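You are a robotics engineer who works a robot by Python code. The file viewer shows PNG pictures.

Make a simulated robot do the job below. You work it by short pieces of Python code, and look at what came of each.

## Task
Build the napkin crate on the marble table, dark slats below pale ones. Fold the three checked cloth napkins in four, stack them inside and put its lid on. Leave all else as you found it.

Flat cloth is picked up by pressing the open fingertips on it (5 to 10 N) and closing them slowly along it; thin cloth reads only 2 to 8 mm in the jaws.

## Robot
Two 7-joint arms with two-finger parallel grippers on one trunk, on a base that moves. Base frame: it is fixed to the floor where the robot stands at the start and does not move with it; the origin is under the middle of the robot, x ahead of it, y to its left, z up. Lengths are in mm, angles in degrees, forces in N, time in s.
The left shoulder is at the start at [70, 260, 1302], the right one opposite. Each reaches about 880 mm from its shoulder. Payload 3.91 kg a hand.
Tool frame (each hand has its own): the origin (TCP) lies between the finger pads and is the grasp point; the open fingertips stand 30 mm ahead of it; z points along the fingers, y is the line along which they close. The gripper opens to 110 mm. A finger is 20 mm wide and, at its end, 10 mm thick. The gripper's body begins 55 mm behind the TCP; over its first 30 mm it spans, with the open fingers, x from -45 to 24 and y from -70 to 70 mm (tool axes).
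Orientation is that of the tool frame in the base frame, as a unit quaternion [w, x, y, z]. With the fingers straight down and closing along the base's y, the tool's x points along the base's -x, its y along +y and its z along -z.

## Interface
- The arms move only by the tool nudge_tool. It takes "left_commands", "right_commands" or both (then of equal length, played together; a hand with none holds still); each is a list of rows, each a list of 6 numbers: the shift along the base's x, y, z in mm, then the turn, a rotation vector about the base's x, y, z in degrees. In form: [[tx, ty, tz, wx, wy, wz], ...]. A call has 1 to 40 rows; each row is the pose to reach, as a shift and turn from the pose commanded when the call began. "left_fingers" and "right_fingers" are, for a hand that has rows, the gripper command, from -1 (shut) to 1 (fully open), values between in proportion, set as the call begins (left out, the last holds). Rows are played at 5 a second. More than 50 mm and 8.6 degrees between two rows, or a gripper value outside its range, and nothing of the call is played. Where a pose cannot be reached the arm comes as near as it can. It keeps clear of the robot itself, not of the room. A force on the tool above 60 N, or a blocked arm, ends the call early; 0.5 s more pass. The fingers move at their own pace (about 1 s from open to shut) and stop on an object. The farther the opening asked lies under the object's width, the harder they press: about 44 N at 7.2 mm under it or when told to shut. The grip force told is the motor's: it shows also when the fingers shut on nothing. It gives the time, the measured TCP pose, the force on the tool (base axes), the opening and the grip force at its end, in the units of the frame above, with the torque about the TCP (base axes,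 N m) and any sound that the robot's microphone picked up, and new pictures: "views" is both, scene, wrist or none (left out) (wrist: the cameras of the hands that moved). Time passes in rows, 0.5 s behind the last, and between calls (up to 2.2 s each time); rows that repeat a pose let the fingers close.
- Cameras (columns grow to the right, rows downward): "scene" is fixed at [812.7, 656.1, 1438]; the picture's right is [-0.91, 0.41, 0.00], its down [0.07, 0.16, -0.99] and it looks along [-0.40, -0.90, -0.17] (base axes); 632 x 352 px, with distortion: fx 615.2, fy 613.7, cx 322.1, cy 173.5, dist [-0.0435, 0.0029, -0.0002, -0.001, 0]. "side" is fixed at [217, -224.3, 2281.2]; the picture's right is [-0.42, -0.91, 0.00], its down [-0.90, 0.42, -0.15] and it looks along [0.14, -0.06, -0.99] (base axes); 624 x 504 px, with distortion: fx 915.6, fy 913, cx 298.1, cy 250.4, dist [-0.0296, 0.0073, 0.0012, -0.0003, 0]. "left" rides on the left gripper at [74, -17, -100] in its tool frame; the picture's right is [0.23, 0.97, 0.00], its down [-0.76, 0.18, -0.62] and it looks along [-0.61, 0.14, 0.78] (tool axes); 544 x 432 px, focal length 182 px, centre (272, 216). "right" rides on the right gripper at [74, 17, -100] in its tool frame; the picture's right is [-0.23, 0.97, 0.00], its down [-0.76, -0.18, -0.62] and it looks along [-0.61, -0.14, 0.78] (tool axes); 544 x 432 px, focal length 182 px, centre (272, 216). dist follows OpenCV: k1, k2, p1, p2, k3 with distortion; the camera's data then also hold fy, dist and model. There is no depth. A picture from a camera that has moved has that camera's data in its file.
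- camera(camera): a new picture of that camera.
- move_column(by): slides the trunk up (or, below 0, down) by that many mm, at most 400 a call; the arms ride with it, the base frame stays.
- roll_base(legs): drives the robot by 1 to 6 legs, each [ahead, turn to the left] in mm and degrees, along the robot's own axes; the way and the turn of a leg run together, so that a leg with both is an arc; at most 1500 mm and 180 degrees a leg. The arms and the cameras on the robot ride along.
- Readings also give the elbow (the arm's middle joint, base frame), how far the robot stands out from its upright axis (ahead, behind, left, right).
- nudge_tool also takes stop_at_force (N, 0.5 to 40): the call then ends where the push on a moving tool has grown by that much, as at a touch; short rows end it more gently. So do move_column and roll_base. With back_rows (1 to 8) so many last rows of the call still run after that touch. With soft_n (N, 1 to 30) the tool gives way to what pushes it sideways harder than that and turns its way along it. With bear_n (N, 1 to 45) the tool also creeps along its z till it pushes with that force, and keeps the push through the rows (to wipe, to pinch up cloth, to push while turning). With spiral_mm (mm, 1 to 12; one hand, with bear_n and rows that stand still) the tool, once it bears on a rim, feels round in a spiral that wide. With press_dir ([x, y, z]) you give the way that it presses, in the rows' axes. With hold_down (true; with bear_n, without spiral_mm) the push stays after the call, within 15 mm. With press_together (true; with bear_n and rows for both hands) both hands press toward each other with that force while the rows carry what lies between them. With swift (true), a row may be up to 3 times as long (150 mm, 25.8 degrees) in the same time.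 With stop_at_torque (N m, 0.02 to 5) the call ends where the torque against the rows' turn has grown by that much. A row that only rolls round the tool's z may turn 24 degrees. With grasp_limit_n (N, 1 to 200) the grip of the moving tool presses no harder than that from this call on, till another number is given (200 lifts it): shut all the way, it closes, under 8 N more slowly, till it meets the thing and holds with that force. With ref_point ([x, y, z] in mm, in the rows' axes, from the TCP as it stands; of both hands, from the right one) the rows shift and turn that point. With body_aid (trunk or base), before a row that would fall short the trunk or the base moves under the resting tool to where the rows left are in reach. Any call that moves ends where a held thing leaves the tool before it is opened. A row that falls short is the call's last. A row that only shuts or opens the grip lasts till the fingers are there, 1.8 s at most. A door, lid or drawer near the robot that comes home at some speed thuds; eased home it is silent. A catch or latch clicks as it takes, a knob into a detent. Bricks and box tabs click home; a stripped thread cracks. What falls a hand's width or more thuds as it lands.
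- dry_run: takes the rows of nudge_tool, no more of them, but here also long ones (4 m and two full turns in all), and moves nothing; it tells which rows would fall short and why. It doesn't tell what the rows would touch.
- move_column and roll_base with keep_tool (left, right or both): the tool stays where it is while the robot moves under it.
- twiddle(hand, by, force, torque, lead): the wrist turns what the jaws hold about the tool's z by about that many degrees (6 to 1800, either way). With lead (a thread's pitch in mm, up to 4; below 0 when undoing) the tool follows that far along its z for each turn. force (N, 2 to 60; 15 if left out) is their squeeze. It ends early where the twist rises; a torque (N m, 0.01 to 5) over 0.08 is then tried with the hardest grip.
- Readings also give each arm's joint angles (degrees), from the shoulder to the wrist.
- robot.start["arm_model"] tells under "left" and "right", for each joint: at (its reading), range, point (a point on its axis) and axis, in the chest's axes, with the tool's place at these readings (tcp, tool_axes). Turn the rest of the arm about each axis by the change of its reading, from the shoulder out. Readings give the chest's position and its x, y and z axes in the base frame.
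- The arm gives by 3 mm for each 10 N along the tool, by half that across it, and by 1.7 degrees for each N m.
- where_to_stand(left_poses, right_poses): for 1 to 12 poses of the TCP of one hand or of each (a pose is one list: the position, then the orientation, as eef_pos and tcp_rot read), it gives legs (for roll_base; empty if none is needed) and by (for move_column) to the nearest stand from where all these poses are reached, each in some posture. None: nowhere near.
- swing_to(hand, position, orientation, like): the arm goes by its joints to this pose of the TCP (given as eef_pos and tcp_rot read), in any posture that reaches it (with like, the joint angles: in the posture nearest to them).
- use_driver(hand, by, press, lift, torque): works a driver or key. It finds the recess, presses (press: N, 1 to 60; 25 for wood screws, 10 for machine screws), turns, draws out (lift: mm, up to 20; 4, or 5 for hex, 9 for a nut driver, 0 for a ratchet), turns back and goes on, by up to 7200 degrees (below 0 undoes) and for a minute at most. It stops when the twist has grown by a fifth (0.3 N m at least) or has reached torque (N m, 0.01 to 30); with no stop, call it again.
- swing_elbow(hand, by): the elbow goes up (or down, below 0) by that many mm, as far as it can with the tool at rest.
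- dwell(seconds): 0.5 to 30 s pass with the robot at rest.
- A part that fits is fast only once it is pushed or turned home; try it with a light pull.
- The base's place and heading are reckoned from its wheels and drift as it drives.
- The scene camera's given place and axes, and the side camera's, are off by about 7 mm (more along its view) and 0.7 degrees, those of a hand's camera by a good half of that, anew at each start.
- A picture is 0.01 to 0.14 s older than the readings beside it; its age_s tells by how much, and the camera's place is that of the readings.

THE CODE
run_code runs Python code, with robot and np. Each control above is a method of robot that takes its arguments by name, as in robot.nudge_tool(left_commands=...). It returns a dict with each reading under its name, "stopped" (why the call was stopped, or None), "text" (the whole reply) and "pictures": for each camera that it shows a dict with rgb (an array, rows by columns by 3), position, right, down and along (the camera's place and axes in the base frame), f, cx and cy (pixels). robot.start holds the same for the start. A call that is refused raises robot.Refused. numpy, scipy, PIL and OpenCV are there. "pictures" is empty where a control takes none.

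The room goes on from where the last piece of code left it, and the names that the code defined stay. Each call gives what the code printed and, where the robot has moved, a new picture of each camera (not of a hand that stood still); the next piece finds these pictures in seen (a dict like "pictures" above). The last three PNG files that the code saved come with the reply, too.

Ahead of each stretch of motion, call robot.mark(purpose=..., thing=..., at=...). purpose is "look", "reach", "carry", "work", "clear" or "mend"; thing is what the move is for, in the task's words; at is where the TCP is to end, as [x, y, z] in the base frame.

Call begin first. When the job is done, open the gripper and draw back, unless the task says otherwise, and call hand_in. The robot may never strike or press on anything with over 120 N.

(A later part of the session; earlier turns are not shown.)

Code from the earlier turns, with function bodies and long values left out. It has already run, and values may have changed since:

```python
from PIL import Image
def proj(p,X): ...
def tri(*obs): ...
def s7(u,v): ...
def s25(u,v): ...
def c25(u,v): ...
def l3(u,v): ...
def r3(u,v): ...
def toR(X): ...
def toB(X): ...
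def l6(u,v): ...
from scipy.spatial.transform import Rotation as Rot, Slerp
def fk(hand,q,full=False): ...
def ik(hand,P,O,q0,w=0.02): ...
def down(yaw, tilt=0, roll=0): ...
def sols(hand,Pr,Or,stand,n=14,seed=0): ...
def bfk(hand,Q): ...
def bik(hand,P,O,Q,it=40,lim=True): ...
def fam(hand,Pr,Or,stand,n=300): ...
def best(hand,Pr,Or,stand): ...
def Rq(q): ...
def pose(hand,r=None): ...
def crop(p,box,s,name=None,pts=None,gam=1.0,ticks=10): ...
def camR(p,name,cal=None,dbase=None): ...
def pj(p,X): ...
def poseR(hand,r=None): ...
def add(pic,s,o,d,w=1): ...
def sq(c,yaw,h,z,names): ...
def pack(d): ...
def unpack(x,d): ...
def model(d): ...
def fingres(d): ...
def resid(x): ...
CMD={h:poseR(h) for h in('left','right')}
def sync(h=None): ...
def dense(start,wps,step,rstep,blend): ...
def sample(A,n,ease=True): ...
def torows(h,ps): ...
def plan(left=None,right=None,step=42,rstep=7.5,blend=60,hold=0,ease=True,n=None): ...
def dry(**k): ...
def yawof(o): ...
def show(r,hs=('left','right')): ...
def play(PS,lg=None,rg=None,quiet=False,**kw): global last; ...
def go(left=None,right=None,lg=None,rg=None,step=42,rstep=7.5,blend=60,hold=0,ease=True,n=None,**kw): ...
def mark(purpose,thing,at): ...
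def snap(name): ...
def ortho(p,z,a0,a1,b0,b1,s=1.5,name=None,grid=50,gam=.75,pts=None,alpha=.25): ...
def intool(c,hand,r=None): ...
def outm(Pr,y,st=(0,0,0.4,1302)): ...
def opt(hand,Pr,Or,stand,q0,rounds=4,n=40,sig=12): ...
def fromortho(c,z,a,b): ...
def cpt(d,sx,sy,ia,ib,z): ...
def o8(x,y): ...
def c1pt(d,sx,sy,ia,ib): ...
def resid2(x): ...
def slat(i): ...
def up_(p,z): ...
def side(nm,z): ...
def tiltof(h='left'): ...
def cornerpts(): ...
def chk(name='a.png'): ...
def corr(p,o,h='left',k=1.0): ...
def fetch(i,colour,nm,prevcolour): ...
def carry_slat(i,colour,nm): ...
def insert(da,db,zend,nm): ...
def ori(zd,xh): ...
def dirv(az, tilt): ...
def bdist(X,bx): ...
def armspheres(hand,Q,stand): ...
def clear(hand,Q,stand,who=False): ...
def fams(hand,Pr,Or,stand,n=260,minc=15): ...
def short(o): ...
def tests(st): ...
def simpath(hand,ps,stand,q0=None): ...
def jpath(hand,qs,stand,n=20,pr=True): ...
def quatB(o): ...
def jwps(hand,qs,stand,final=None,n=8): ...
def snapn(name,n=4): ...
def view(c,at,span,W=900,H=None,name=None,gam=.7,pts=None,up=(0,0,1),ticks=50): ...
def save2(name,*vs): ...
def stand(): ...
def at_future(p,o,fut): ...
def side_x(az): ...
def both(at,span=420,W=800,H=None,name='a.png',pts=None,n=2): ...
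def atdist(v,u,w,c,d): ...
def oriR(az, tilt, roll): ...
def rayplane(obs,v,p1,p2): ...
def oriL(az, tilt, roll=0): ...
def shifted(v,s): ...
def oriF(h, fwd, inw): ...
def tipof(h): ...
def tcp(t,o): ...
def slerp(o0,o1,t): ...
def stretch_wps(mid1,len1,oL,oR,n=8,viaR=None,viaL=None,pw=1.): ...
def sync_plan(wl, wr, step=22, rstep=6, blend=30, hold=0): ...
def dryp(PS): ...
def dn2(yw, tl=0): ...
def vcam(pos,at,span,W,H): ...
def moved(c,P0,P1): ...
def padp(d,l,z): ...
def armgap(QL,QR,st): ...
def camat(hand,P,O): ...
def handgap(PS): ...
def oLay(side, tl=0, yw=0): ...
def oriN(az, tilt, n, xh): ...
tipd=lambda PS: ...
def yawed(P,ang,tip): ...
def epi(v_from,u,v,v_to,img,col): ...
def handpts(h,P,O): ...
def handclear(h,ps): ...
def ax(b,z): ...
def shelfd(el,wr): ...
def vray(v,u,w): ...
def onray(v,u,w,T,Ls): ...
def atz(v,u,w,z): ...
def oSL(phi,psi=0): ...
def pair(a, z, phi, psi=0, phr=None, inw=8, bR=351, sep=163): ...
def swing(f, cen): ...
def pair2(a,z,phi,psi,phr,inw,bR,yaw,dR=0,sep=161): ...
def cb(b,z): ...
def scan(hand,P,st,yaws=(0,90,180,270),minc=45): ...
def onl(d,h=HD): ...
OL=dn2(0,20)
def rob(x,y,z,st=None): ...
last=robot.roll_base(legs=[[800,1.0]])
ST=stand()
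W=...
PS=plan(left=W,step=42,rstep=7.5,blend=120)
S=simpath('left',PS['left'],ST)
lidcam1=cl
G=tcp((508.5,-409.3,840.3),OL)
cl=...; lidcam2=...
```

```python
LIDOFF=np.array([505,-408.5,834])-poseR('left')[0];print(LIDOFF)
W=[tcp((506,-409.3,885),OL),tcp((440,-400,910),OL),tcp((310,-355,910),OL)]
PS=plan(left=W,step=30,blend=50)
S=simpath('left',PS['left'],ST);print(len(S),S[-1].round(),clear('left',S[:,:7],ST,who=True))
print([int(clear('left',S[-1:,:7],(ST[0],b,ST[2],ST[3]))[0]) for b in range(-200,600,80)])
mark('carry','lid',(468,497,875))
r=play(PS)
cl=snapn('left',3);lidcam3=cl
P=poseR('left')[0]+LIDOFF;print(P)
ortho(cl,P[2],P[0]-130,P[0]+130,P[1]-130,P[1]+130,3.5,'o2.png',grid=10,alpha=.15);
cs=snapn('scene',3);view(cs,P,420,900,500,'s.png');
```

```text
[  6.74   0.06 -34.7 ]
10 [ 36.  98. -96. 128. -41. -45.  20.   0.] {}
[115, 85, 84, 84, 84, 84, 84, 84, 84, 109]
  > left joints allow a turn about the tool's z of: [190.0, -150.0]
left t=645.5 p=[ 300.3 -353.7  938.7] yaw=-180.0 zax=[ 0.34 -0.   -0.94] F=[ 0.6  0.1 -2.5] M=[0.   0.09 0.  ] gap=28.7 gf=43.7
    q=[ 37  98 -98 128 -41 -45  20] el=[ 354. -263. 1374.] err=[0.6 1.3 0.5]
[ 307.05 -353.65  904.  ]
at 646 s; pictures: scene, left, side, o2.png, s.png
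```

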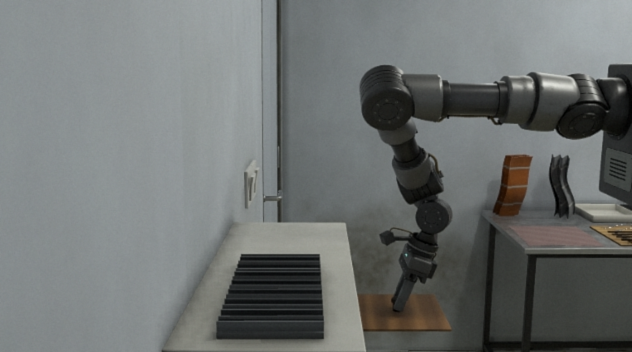

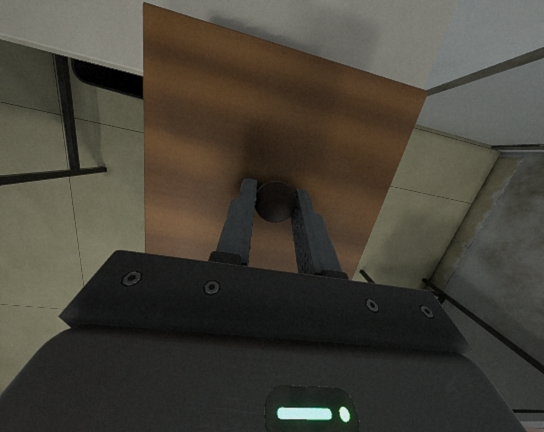

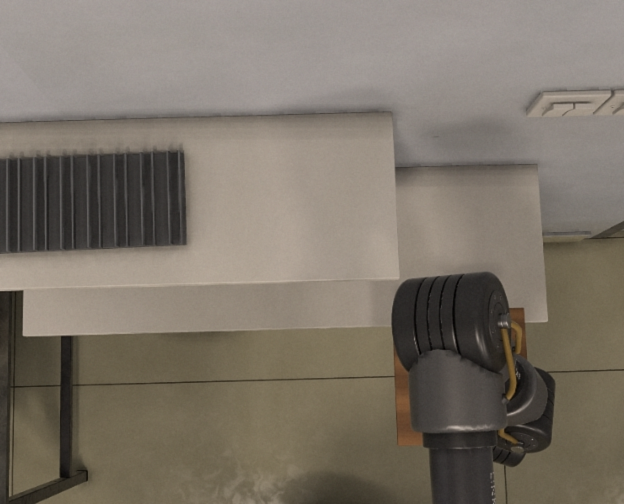

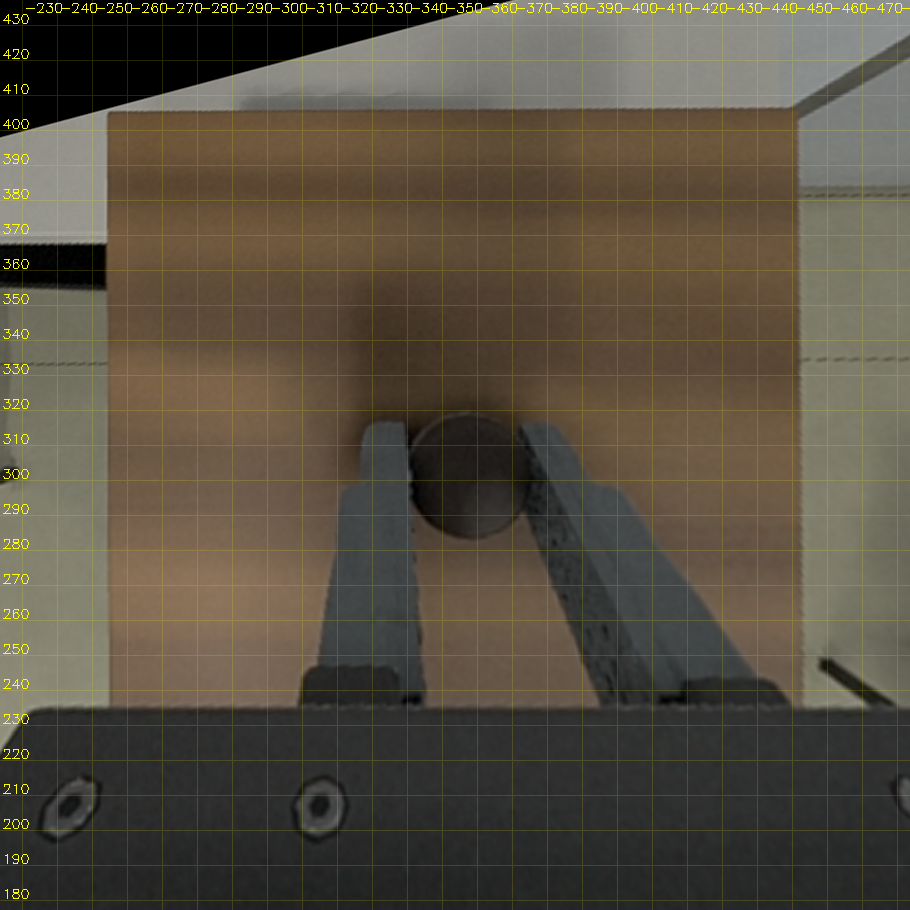

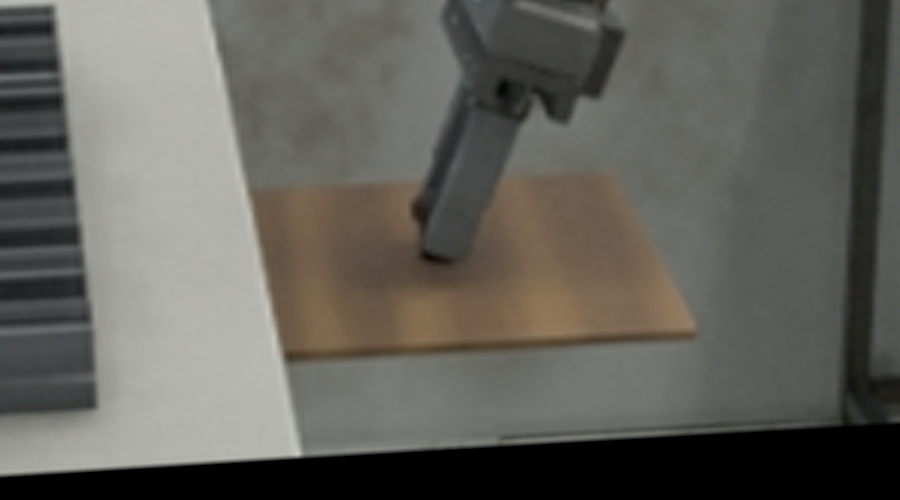

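```python
mark('carry','lid',(468,497,875))
last=robot.roll_base(legs=[[-760,0]]);sync();ST=stand();show(last);print(ST)
cl=snapn('left',3);lidcam4=cl
Image.fromarray(cl['rgb']).resize((1088,864),Image.BICUBIC).save('l.png')
ortho(cl,832.5,220,520,280,680,2.5,'o.png',grid=20,alpha=.15);
```

```text
left t=649.8 p=[300.9 404.2 938.7] yaw=180.0 zax=[ 0.34  0.   -0.94] F=[ 0.3  0.1 -2.6] M=[-0.04  0.04 -0.01] gap=28.7 gf=44.2
    q=[ 37  98 -97 128 -41 -45  20] el=[ 356.  495. 1374.] err=[0. 0. 0.]
right t=649.8 p=[-566.    96.3  962.5] yaw=89.4 zax=[-0.01 -0.64 -0.77] F=[-0.3  1.2  0.5] M=[-0.08 -0.07  0.04] gap=15.0 gf=0.0
    q=[  70   51 -111  127  -35  -67  -44] el=[-823.  251. 1260.] err=[0. 0. 0.]
(np.float64(-282.65179310453595), np.float64(553.7529989578301), -90.49426736420824, np.float64(1359.5))
at 650 s; pictures: scene, right, left, side, l.png, o.png
```

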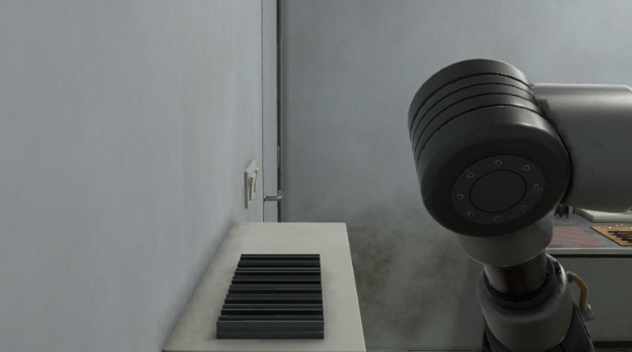

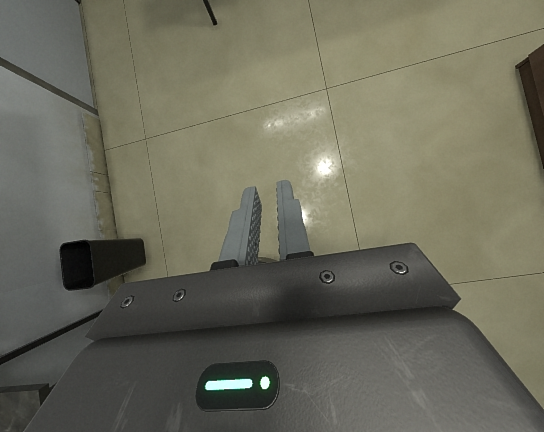

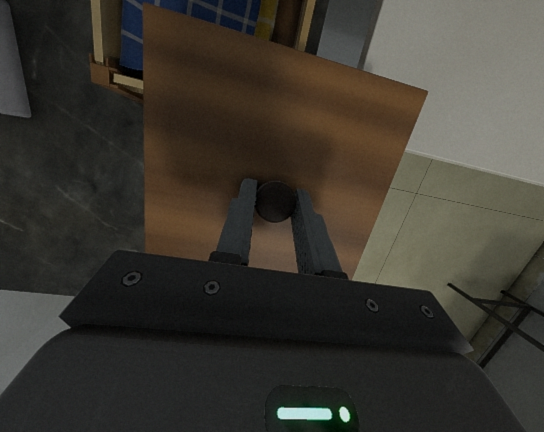

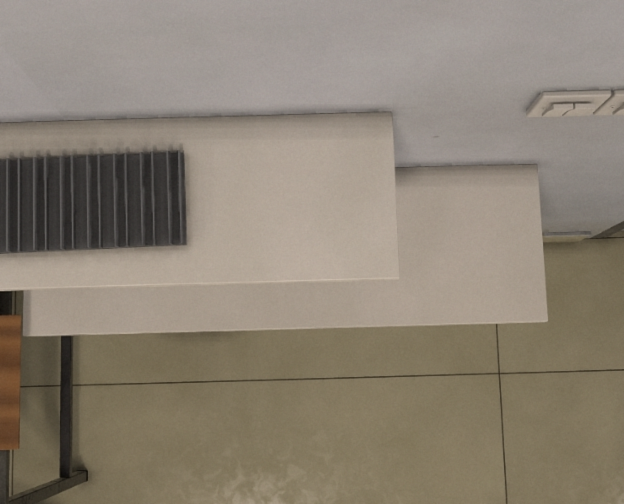

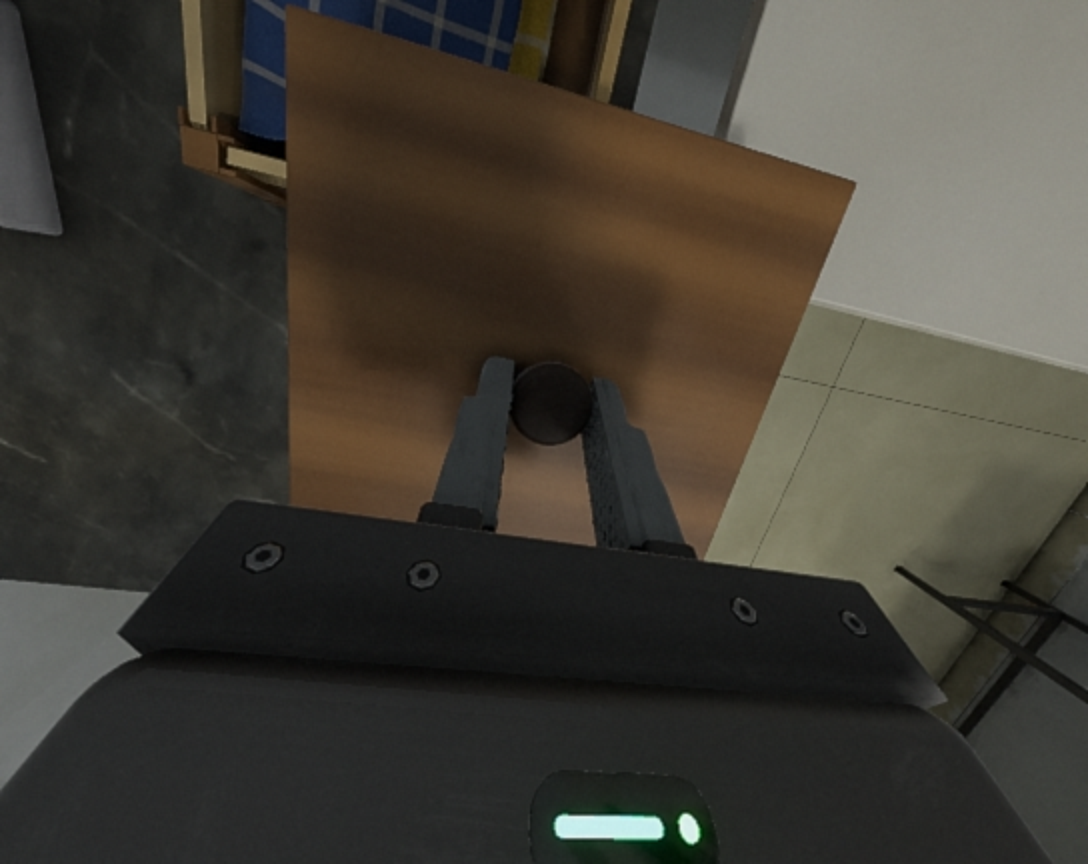

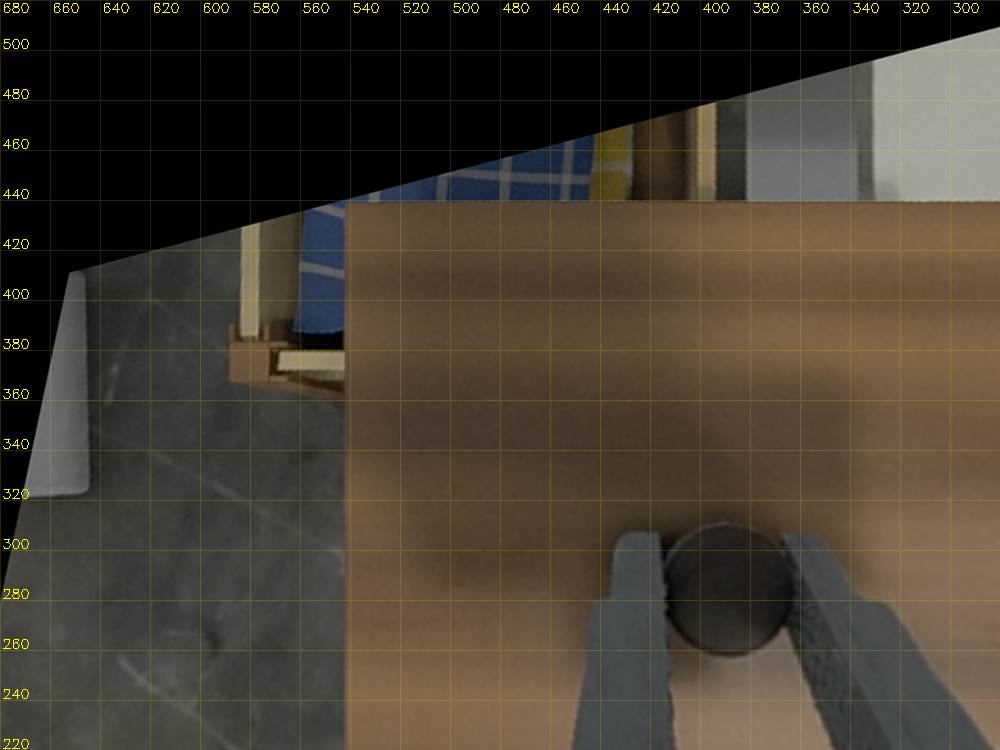

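```python
def lidpose(c,yw=0):
    Rz=Rot.from_euler('z',yw,degrees=True).as_matrix();return (np.array(c,float)-Rz@LIDOFF,Rz@OL)
PS=plan(left=[lidpose((466.5,449,868))],step=30)
S=simpath('left',PS['left'],ST);print(len(S),S[-1].round(),clear('left',S[:,:7],ST,who=True),handclear('left',PS['left']))
mark('carry','lid',lidpose((466.5,489,838))[0])
r=play(PS)
cl=snapn('left',5);lidcam5=cl
Image.fromarray(cl['rgb']).resize((1088,864),Image.BICUBIC).save('l.png')
ortho(cl,832.5,355,585,520,620,4.5,'o.png',grid=10,alpha=.15);
ortho(lidcam4,832.5,355,485,380,610,4.5,'o2.png',grid=10,alpha=.15);
```

```text
8 [  33.  100. -109.   97.  -13.  -19.   -3.    0.] {} {}
  > left joints allow a turn about the tool's z of: [170.0, -180.0]
left t=651.7 p=[459.9 449.4 902.7] yaw=179.8 zax=[ 0.34 -0.   -0.94] F=[-0.2 -0.1 -2.9] M=[-0.01 -0.04  0.  ] gap=28.7 gf=43.7
    q=[  31  100 -107   97  -13  -19   -3] el=[ 355.  505. 1384.] err=[0.1 0.4 0. ]
at 652 s; pictures: scene, left, side, l.png, o.png, o2.png
```

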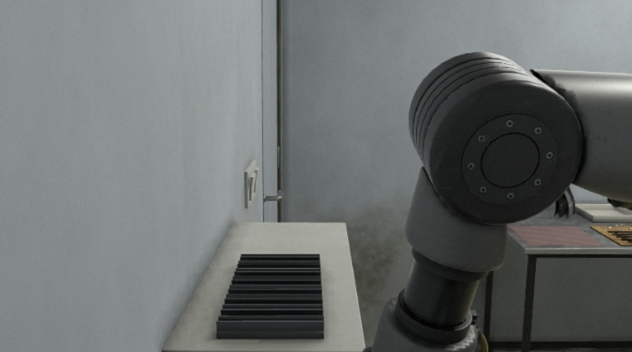

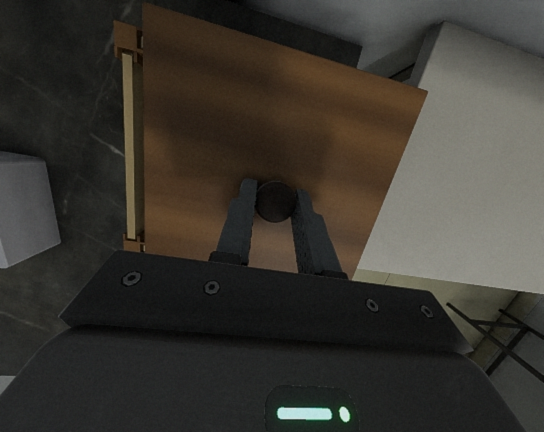

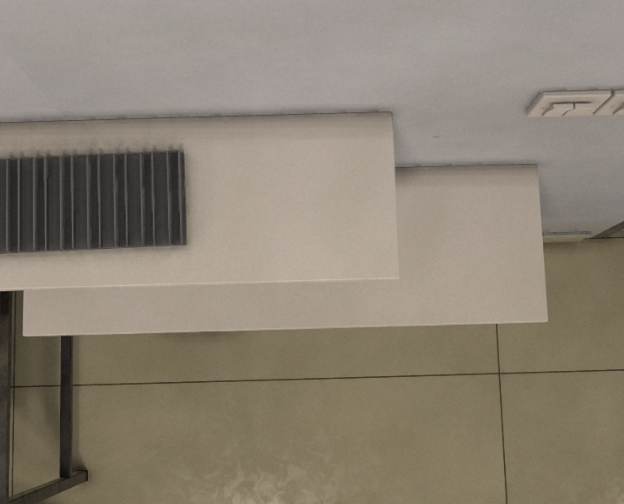

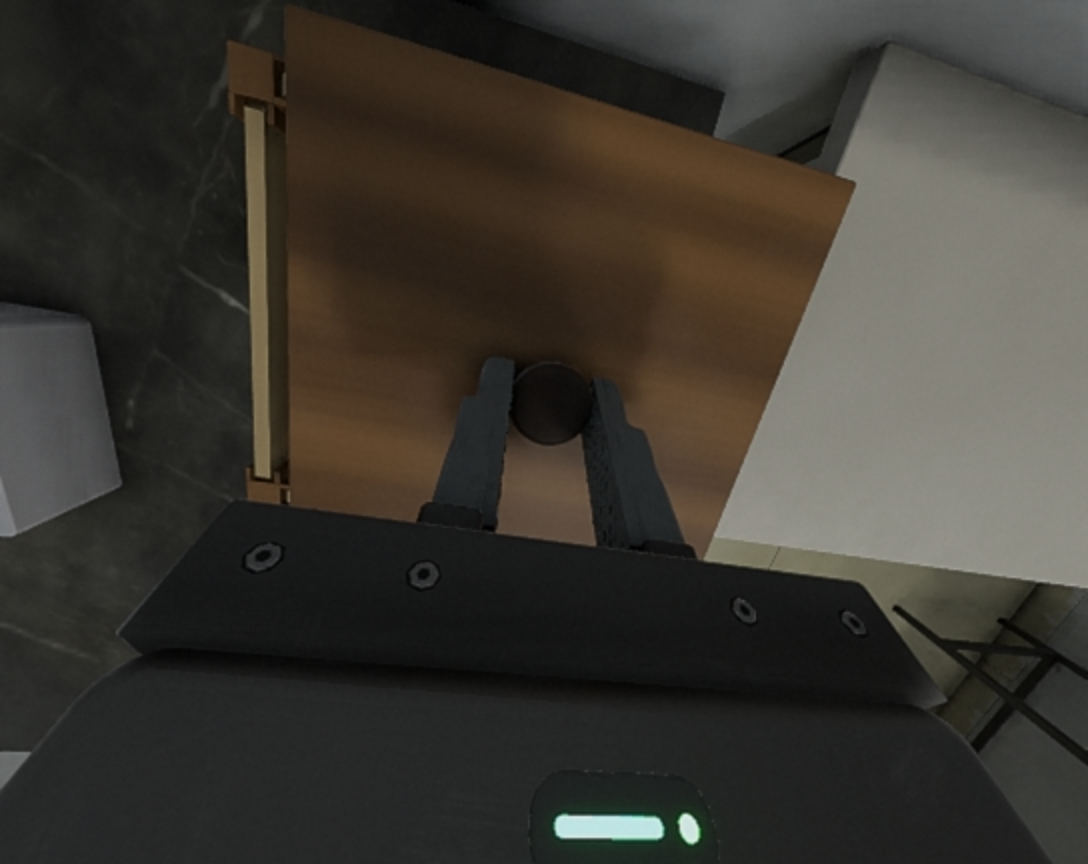

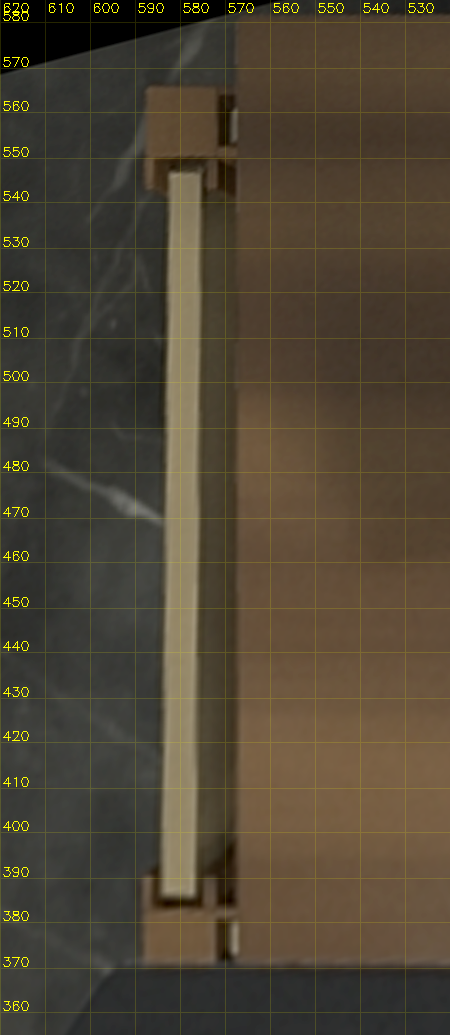

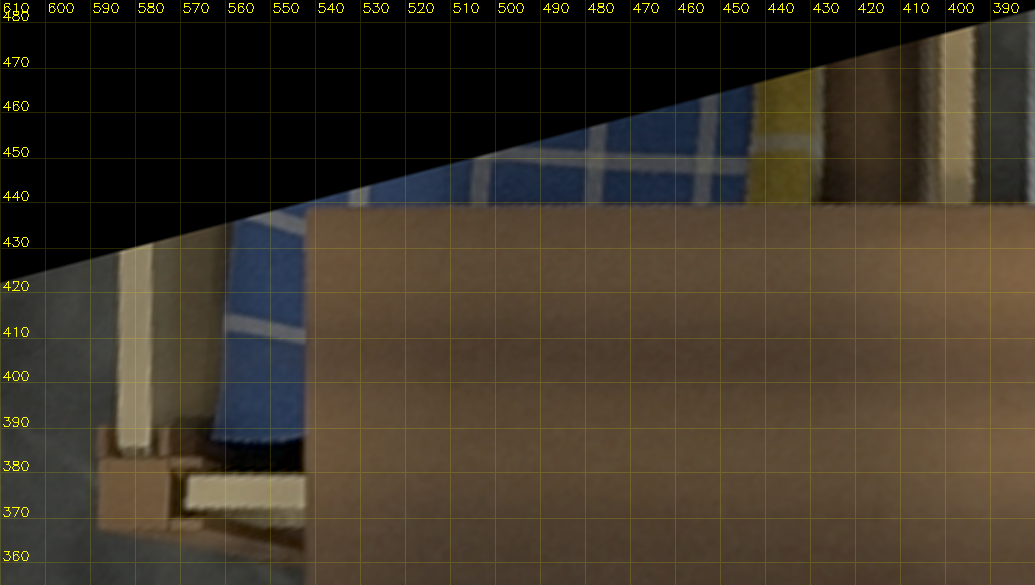

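```python
LC=(466.6,488.6);YW=-0.25
r=go(left=[lidpose((466.6,485,860),YW),lidpose(LC+(851,),YW)],step=14,blend=10,hold=1)
print('lid top',(poseR('left')[0]+LIDOFF).round(1))
r=go(left=[lidpose(LC+(831,),YW)],step=2.5,ease=False,stop_at_force=6)
print('lid top',(poseR('left')[0]+LIDOFF).round(1))
cl=snapn('left',3);lidcam6=cl
Image.fromarray(cl['rgb']).resize((1088,864),Image.BICUBIC).save('l.png')
P=poseR('left')[0]+LIDOFF
ortho(cl,P[2],350,590,370,610,4,'o.png',grid=10,alpha=.15);
```

```text
> left joints allow a turn about the tool's z of: [170.0, -180.0]
left t=653.2 p=[459.8 489.1 886.1] yaw=179.8 zax=[ 0.34 -0.   -0.94] F=[ 0.1 -0.2 -2.7] M=[0.01 0.01 0.01] gap=28.7 gf=44.3
    q=[  27   98 -114   95   -2  -18   -3] el=[ 355.  501. 1374.] err=[-0.1  0.5  0.4]
lid top [466.5 489.1 851.4]
STOPPED: stopped in row 8 (left hand): the force on the tool changed by as much as was asked; the commanded pose now lies on the row's line, as far along as the tool got
  > left joints allow a turn about the tool's z of: [170.0, -170.0]
  > stopped in row 8 (left hand): the force on the tool changed by as much as was asked; the commanded pose now lies on the row's line, as far along as the tool got
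left t=655.3 p=[459.7 488.9 874.8] yaw=179.8 zax=[ 0.34 -0.   -0.94] F=[0.3 0.  0.3] M=[0.25 0.06 0.04] gap=28.7 gf=44.1
    q=[  26   96 -115   94   -1  -18   -2] el=[ 356.  495. 1362.] err=[-0.1  0.4  9.1]
lid top [466.5 489.  840.1]
at 655 s; pictures: scene, left, side, l.png, o.png
```

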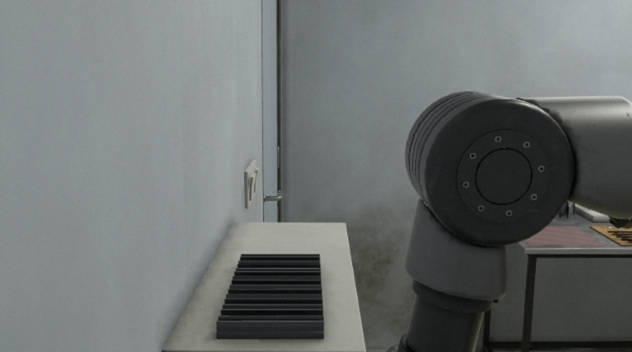

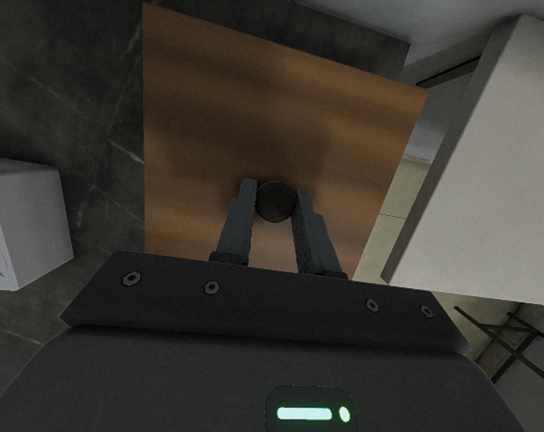

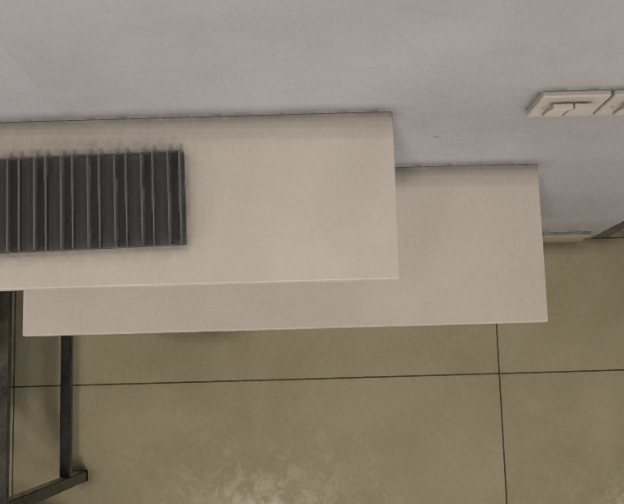

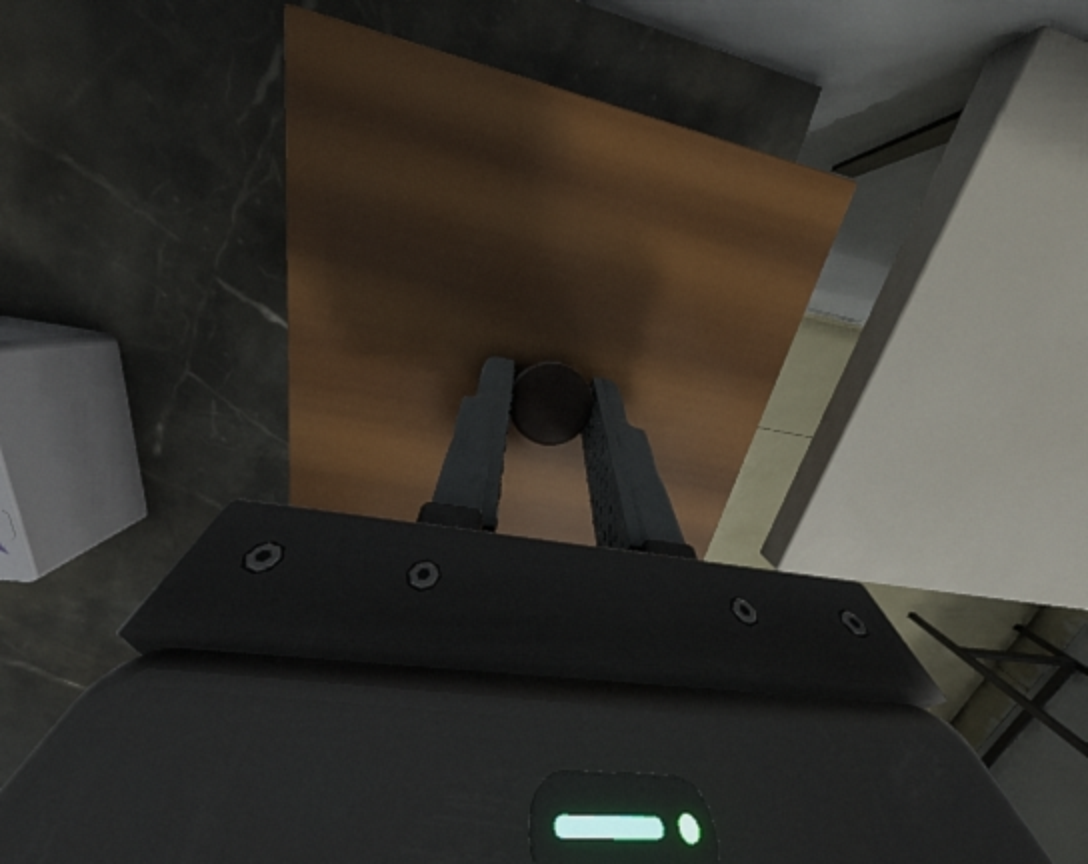

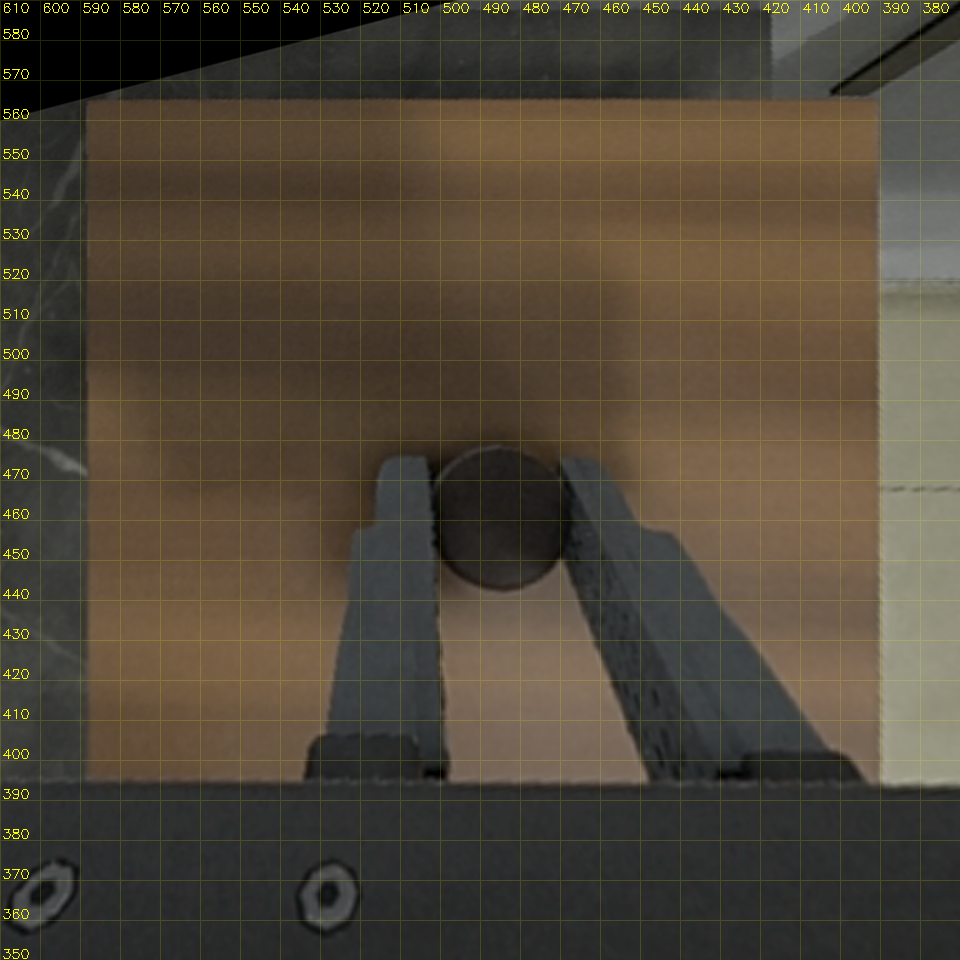

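```python
mark('work','lid',poseR('left')[0]-[0,0,1])
r=go(left=[CMD['left']],n=1,hold=6,bear_n=14,press_dir=[0,0,-1])
print('lid top',(poseR('left')[0]+LIDOFF).round(1));print([l for l in last['text'].split('\n') if 'mean' in l or 'sound' in l])
cl=snapn('left',3);lidcam7=cl
P=poseR('left')[0]+LIDOFF
ortho(cl,P[2],350,590,370,610,4,'o.png',grid=10,alpha=.15);
```

```text
> left joints allow a turn about the tool's z of: [170.0, -170.0]
left t=656.9 p=[459.6 488.9 874.7] yaw=179.8 zax=[ 0.35 -0.01 -0.94] F=[ 0.4 -0.8 10.8] M=[-0.03 -0.03 -0.02] gap=28.7 gf=43.3
    q=[  26   95 -115   93    0  -19   -2] el=[ 356.  495. 1361.] err=[-0.1 -0.  -0.1]
lid top [466.4 489.  840. ]
['left_mean force: [0.16, -0.63, 8.4]', 'right_mean force: [0.36, 1.15, 0.74]']
at 657 s; pictures: scene, side, o.png
```

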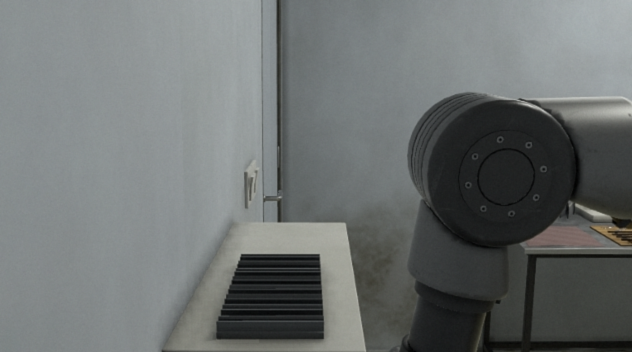

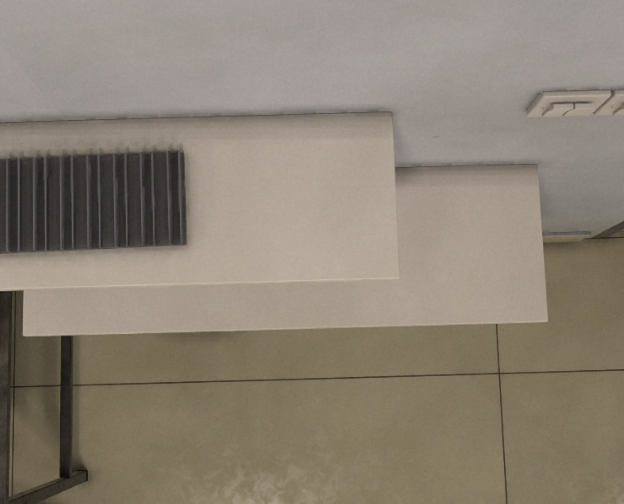

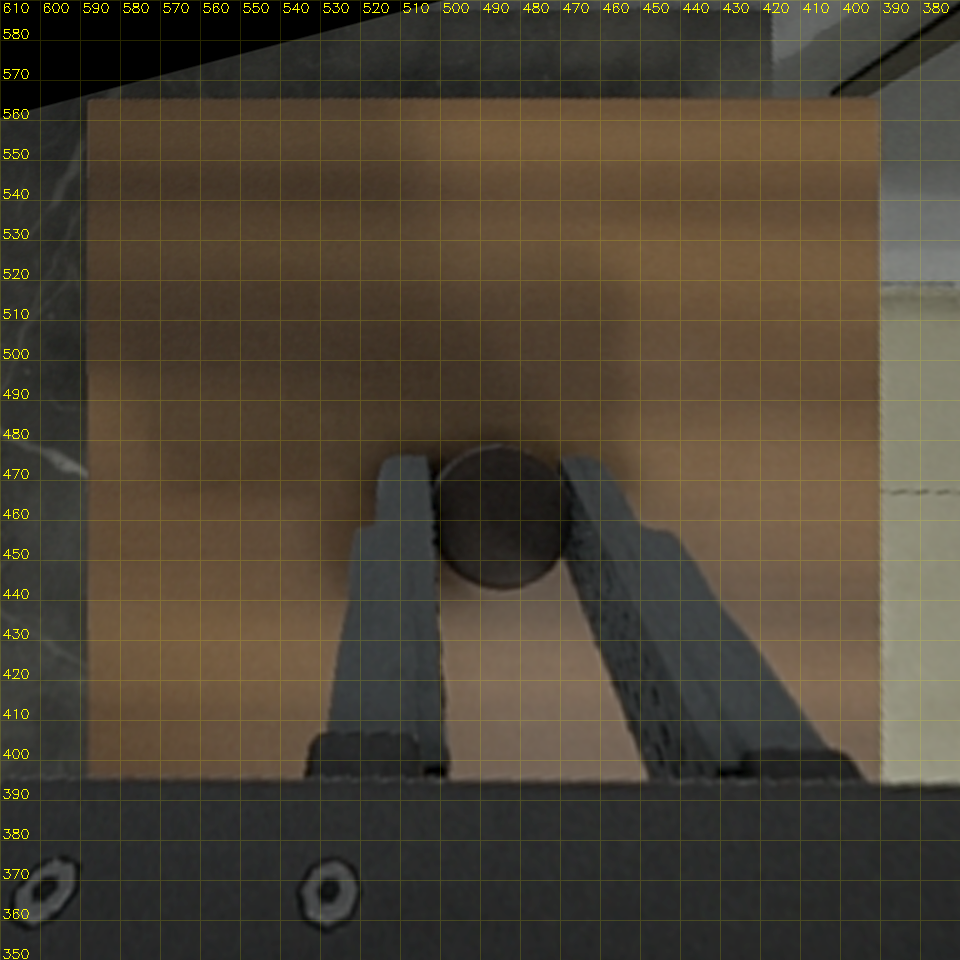

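```python
P0=np.array([307.05,-353.65,904.])
v=view(cs,P0+[-50,99,-4],120,900,450,'s.png')
print(cs['position'],np.linalg.norm(cs['position']-P0))
g=v['rgb'][:,200:500].astype(float)
for u in(250,350,450):
    pr=v['rgb'][150:330:6,u-15:u+15].mean(1).round().astype(int);print(u,pr[:,0].tolist())
# lid size against height from the two hand pictures over the shelf
def corner(c,u,w,z): return atz(c,u,w,z)
for z in(831,832,833,834,835):
    A=atz(lidcam1,376.5/2,49/2,z);B=atz(lidcam1,755/2,166.5/2,z);A2=atz(lidcam2,143.3,2.5,z);B2=atz(lidcam2,427.5,91.5,z)
    print(z,A.round(1),A2.round(1),B.round(1),B2.round(1))
```

```text
[ 472.83  936.91 1434.87] 1405.2949723533325
250 [138, 137, 137, 137, 137, 137, 137, 137, 138, 138, 137, 138, 134, 124, 115, 102, 91, 86, 86, 91, 97, 102, 105, 106, 105, 104, 103, 103, 104, 105]
350 [141, 141, 141, 141, 141, 142, 143, 144, 144, 145, 145, 138, 127, 115, 99, 88, 82, 85, 94, 102, 107, 110, 111, 110, 110, 111, 111, 111, 112, 112]
450 [128, 127, 126, 126, 126, 126, 127, 127, 128, 128, 121, 111, 98, 85, 78, 79, 89, 101, 109, 114, 116, 116, 114, 114, 114, 114, 115, 115, 116, 116]
831 [ 604.3 -308.9  831. ] [ 604.2 -307.8  831. ] [ 604.9 -507.9  831. ] [ 605.1 -508.   831. ]
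832 [ 603.9 -309.3  832. ] [ 603.7 -308.3  832. ] [ 604.5 -507.4  832. ] [ 604.6 -507.2  832. ]
833 [ 603.4 -309.6  833. ] [ 603.3 -308.9  833. ] [ 604.  -506.9  833. ] [ 604.2 -506.4  833. ]
834 [ 603. -310.  834.] [ 602.8 -309.4  834. ] [ 603.6 -506.3  834. ] [ 603.7 -505.6  834. ]
835 [ 602.6 -310.3  835. ] [ 602.4 -309.9  835. ] [ 603.2 -505.8  835. ] [ 603.2 -504.8  835. ]
at 657 s; pictures: s.png
```

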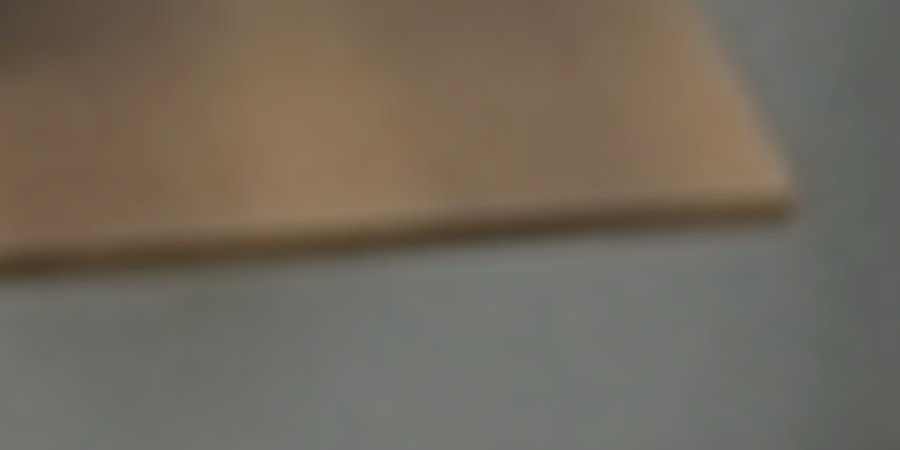

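```python
p0,o0=CMD['left']
W=[(p0+[-8,0,48],o0),tcp((400,489,905),dn2(0,30)),tcp((310,489,880),dn2(0,42)),tcp((262,489,845),dn2(0,50))]
PS=plan(left=W,step=28,rstep=6,blend=40)
PS['left']=[(p0+[0,0,3.5],o0)]*3+[(p+[0,0,3.5*(i<2)],o) for i,(p,o) in enumerate(PS['left'])]
PS['right']=[CMD['right']]*len(PS['left'])
S=simpath('left',PS['left'],ST);print(S[::2].round());print(S[-1].round(),clear('left',S[:,:7],ST,who=True),handclear('left',PS['left']))
print([(p+30*o[:,2]).round().tolist() for p,o in PS['left']]);dryp(PS)
```

```text
[[  26.   96. -115.   95.   -0.  -19.   -3.    0.]
 [  26.   96. -115.   95.   -0.  -19.   -3.    0.]
 [  27.  103. -112.  102.   -4.  -21.   -5.    0.]
 [  27.  103. -112.  114.   -3.  -38.   -4.    0.]
 [  26.   97. -116.  122.    2.  -59.   -4.    0.]
 [  28.   87. -125.  127.   16.  -79.  -10.    2.]
 [  28.   73. -129.  125.   16.  -96.   -2.    0.]
 [  24.   66. -127.  122.   21. -103.   -4.    0.]]
[  24.   66. -127.  122.   21. -103.   -4.    0.] {} {}
[[470.0, 489.0, 850.0], [470.0, 489.0, 850.0], [470.0, 489.0, 850.0], [468.0, 489.0, 864.0], [462.0, 489.0, 889.0], [445.0, 489.0, 897.0], [421.0, 489.0, 901.0], [396.0, 489.0, 903.0], [373.0, 489.0, 897.0], [349.0, 489.0, 891.0], [325.0, 489.0, 884.0], [303.0, 489.0, 874.0], [283.0, 489.0, 860.0], [269.0, 489.0, 850.0], [262.0, 489.0, 845.0]]
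15 rows: every row is in reach
at 657 s; pictures: scene, side
```

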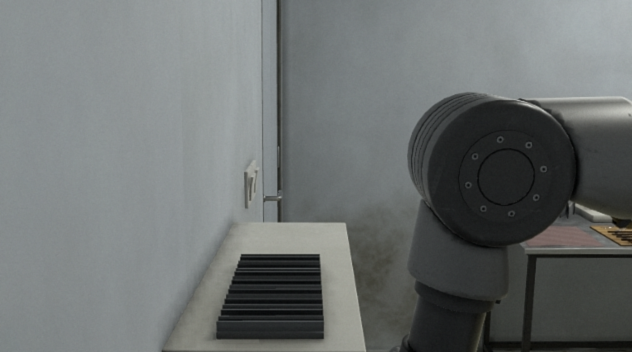

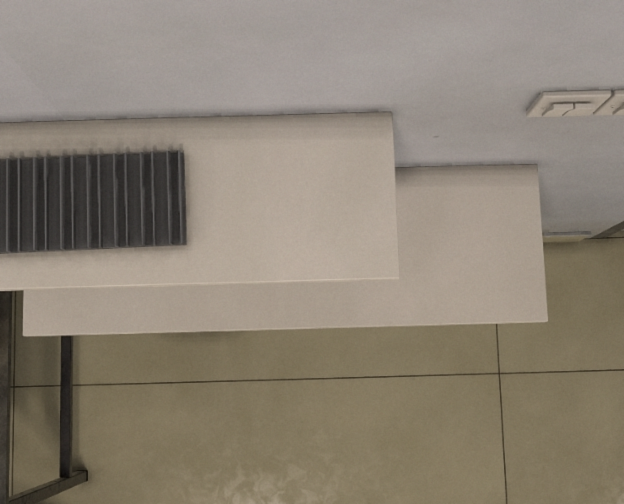

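```python
W=[(p0+[-8,0,48],o0),tcp((400,489,902),dn2(0,27)),tcp((312,489,875),dn2(0,35)),tcp((266,489,830),dn2(0,39))]
PS=plan(left=W,step=28,rstep=6,blend=40)
PS['left']=[(p0+[0,0,3],o0)]*3+[(p+[0,0,3*(i<2)],o) for i,(p,o) in enumerate(PS['left'])]
PS['right']=[CMD['right']]*len(PS['left'])
S=simpath('left',PS['left'],ST);print(S[-1].round(),S[:,7].max(),clear('left',S[:,:7],ST,who=True),handclear('left',PS['left']))
mark('clear','lid',W[-1][0])
r=play(PS,lg=80,rg=80,grasp_limit_n=200)
cl=snapn('left',6);lidcam8=cl
Image.fromarray(cl['rgb']).resize((1088,864),Image.BICUBIC).save('l.png')
view(cl,(367.5,489,815),300,1400,700,'v.png',gam=.6);
print(cl['position'])
```

```text
[  26.   72. -128.  123.   24.  -87.   -8.    0.] 0.19582850751722472 {} {}
  > left joints allow a turn about the tool's z of: [220.0, -210.0]
  > right joints allow a turn about the tool's z of: [230.0, -140.0]
left t=660.3 p=[247.  490.1 846.7] yaw=180.0 zax=[ 0.62  0.   -0.78] F=[ 0.4 -0.1 -0.2] M=[-0.    0.03  0.01] gap=80.1 gf=0.0
    q=[  13   74 -110  121   12  -86   -4] el=[ 331.  460. 1227.] err=[-0.1  1.1 -6.6]
right t=660.3 p=[-566.3   96.8  962.8] yaw=89.4 zax=[-0.01 -0.64 -0.77] F=[-0.   1.1  0.6] M=[-0.05 -0.02  0.  ] gap=79.8 gf=0.1
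    q=[  70   51 -111  127  -34  -67  -45] el=[-823.  251. 1260.] err=[-0.2  0.5  0.3]
[244.98 509.03 966.17]
at 660 s; pictures: scene, right, left, side, l.png, v.png
```

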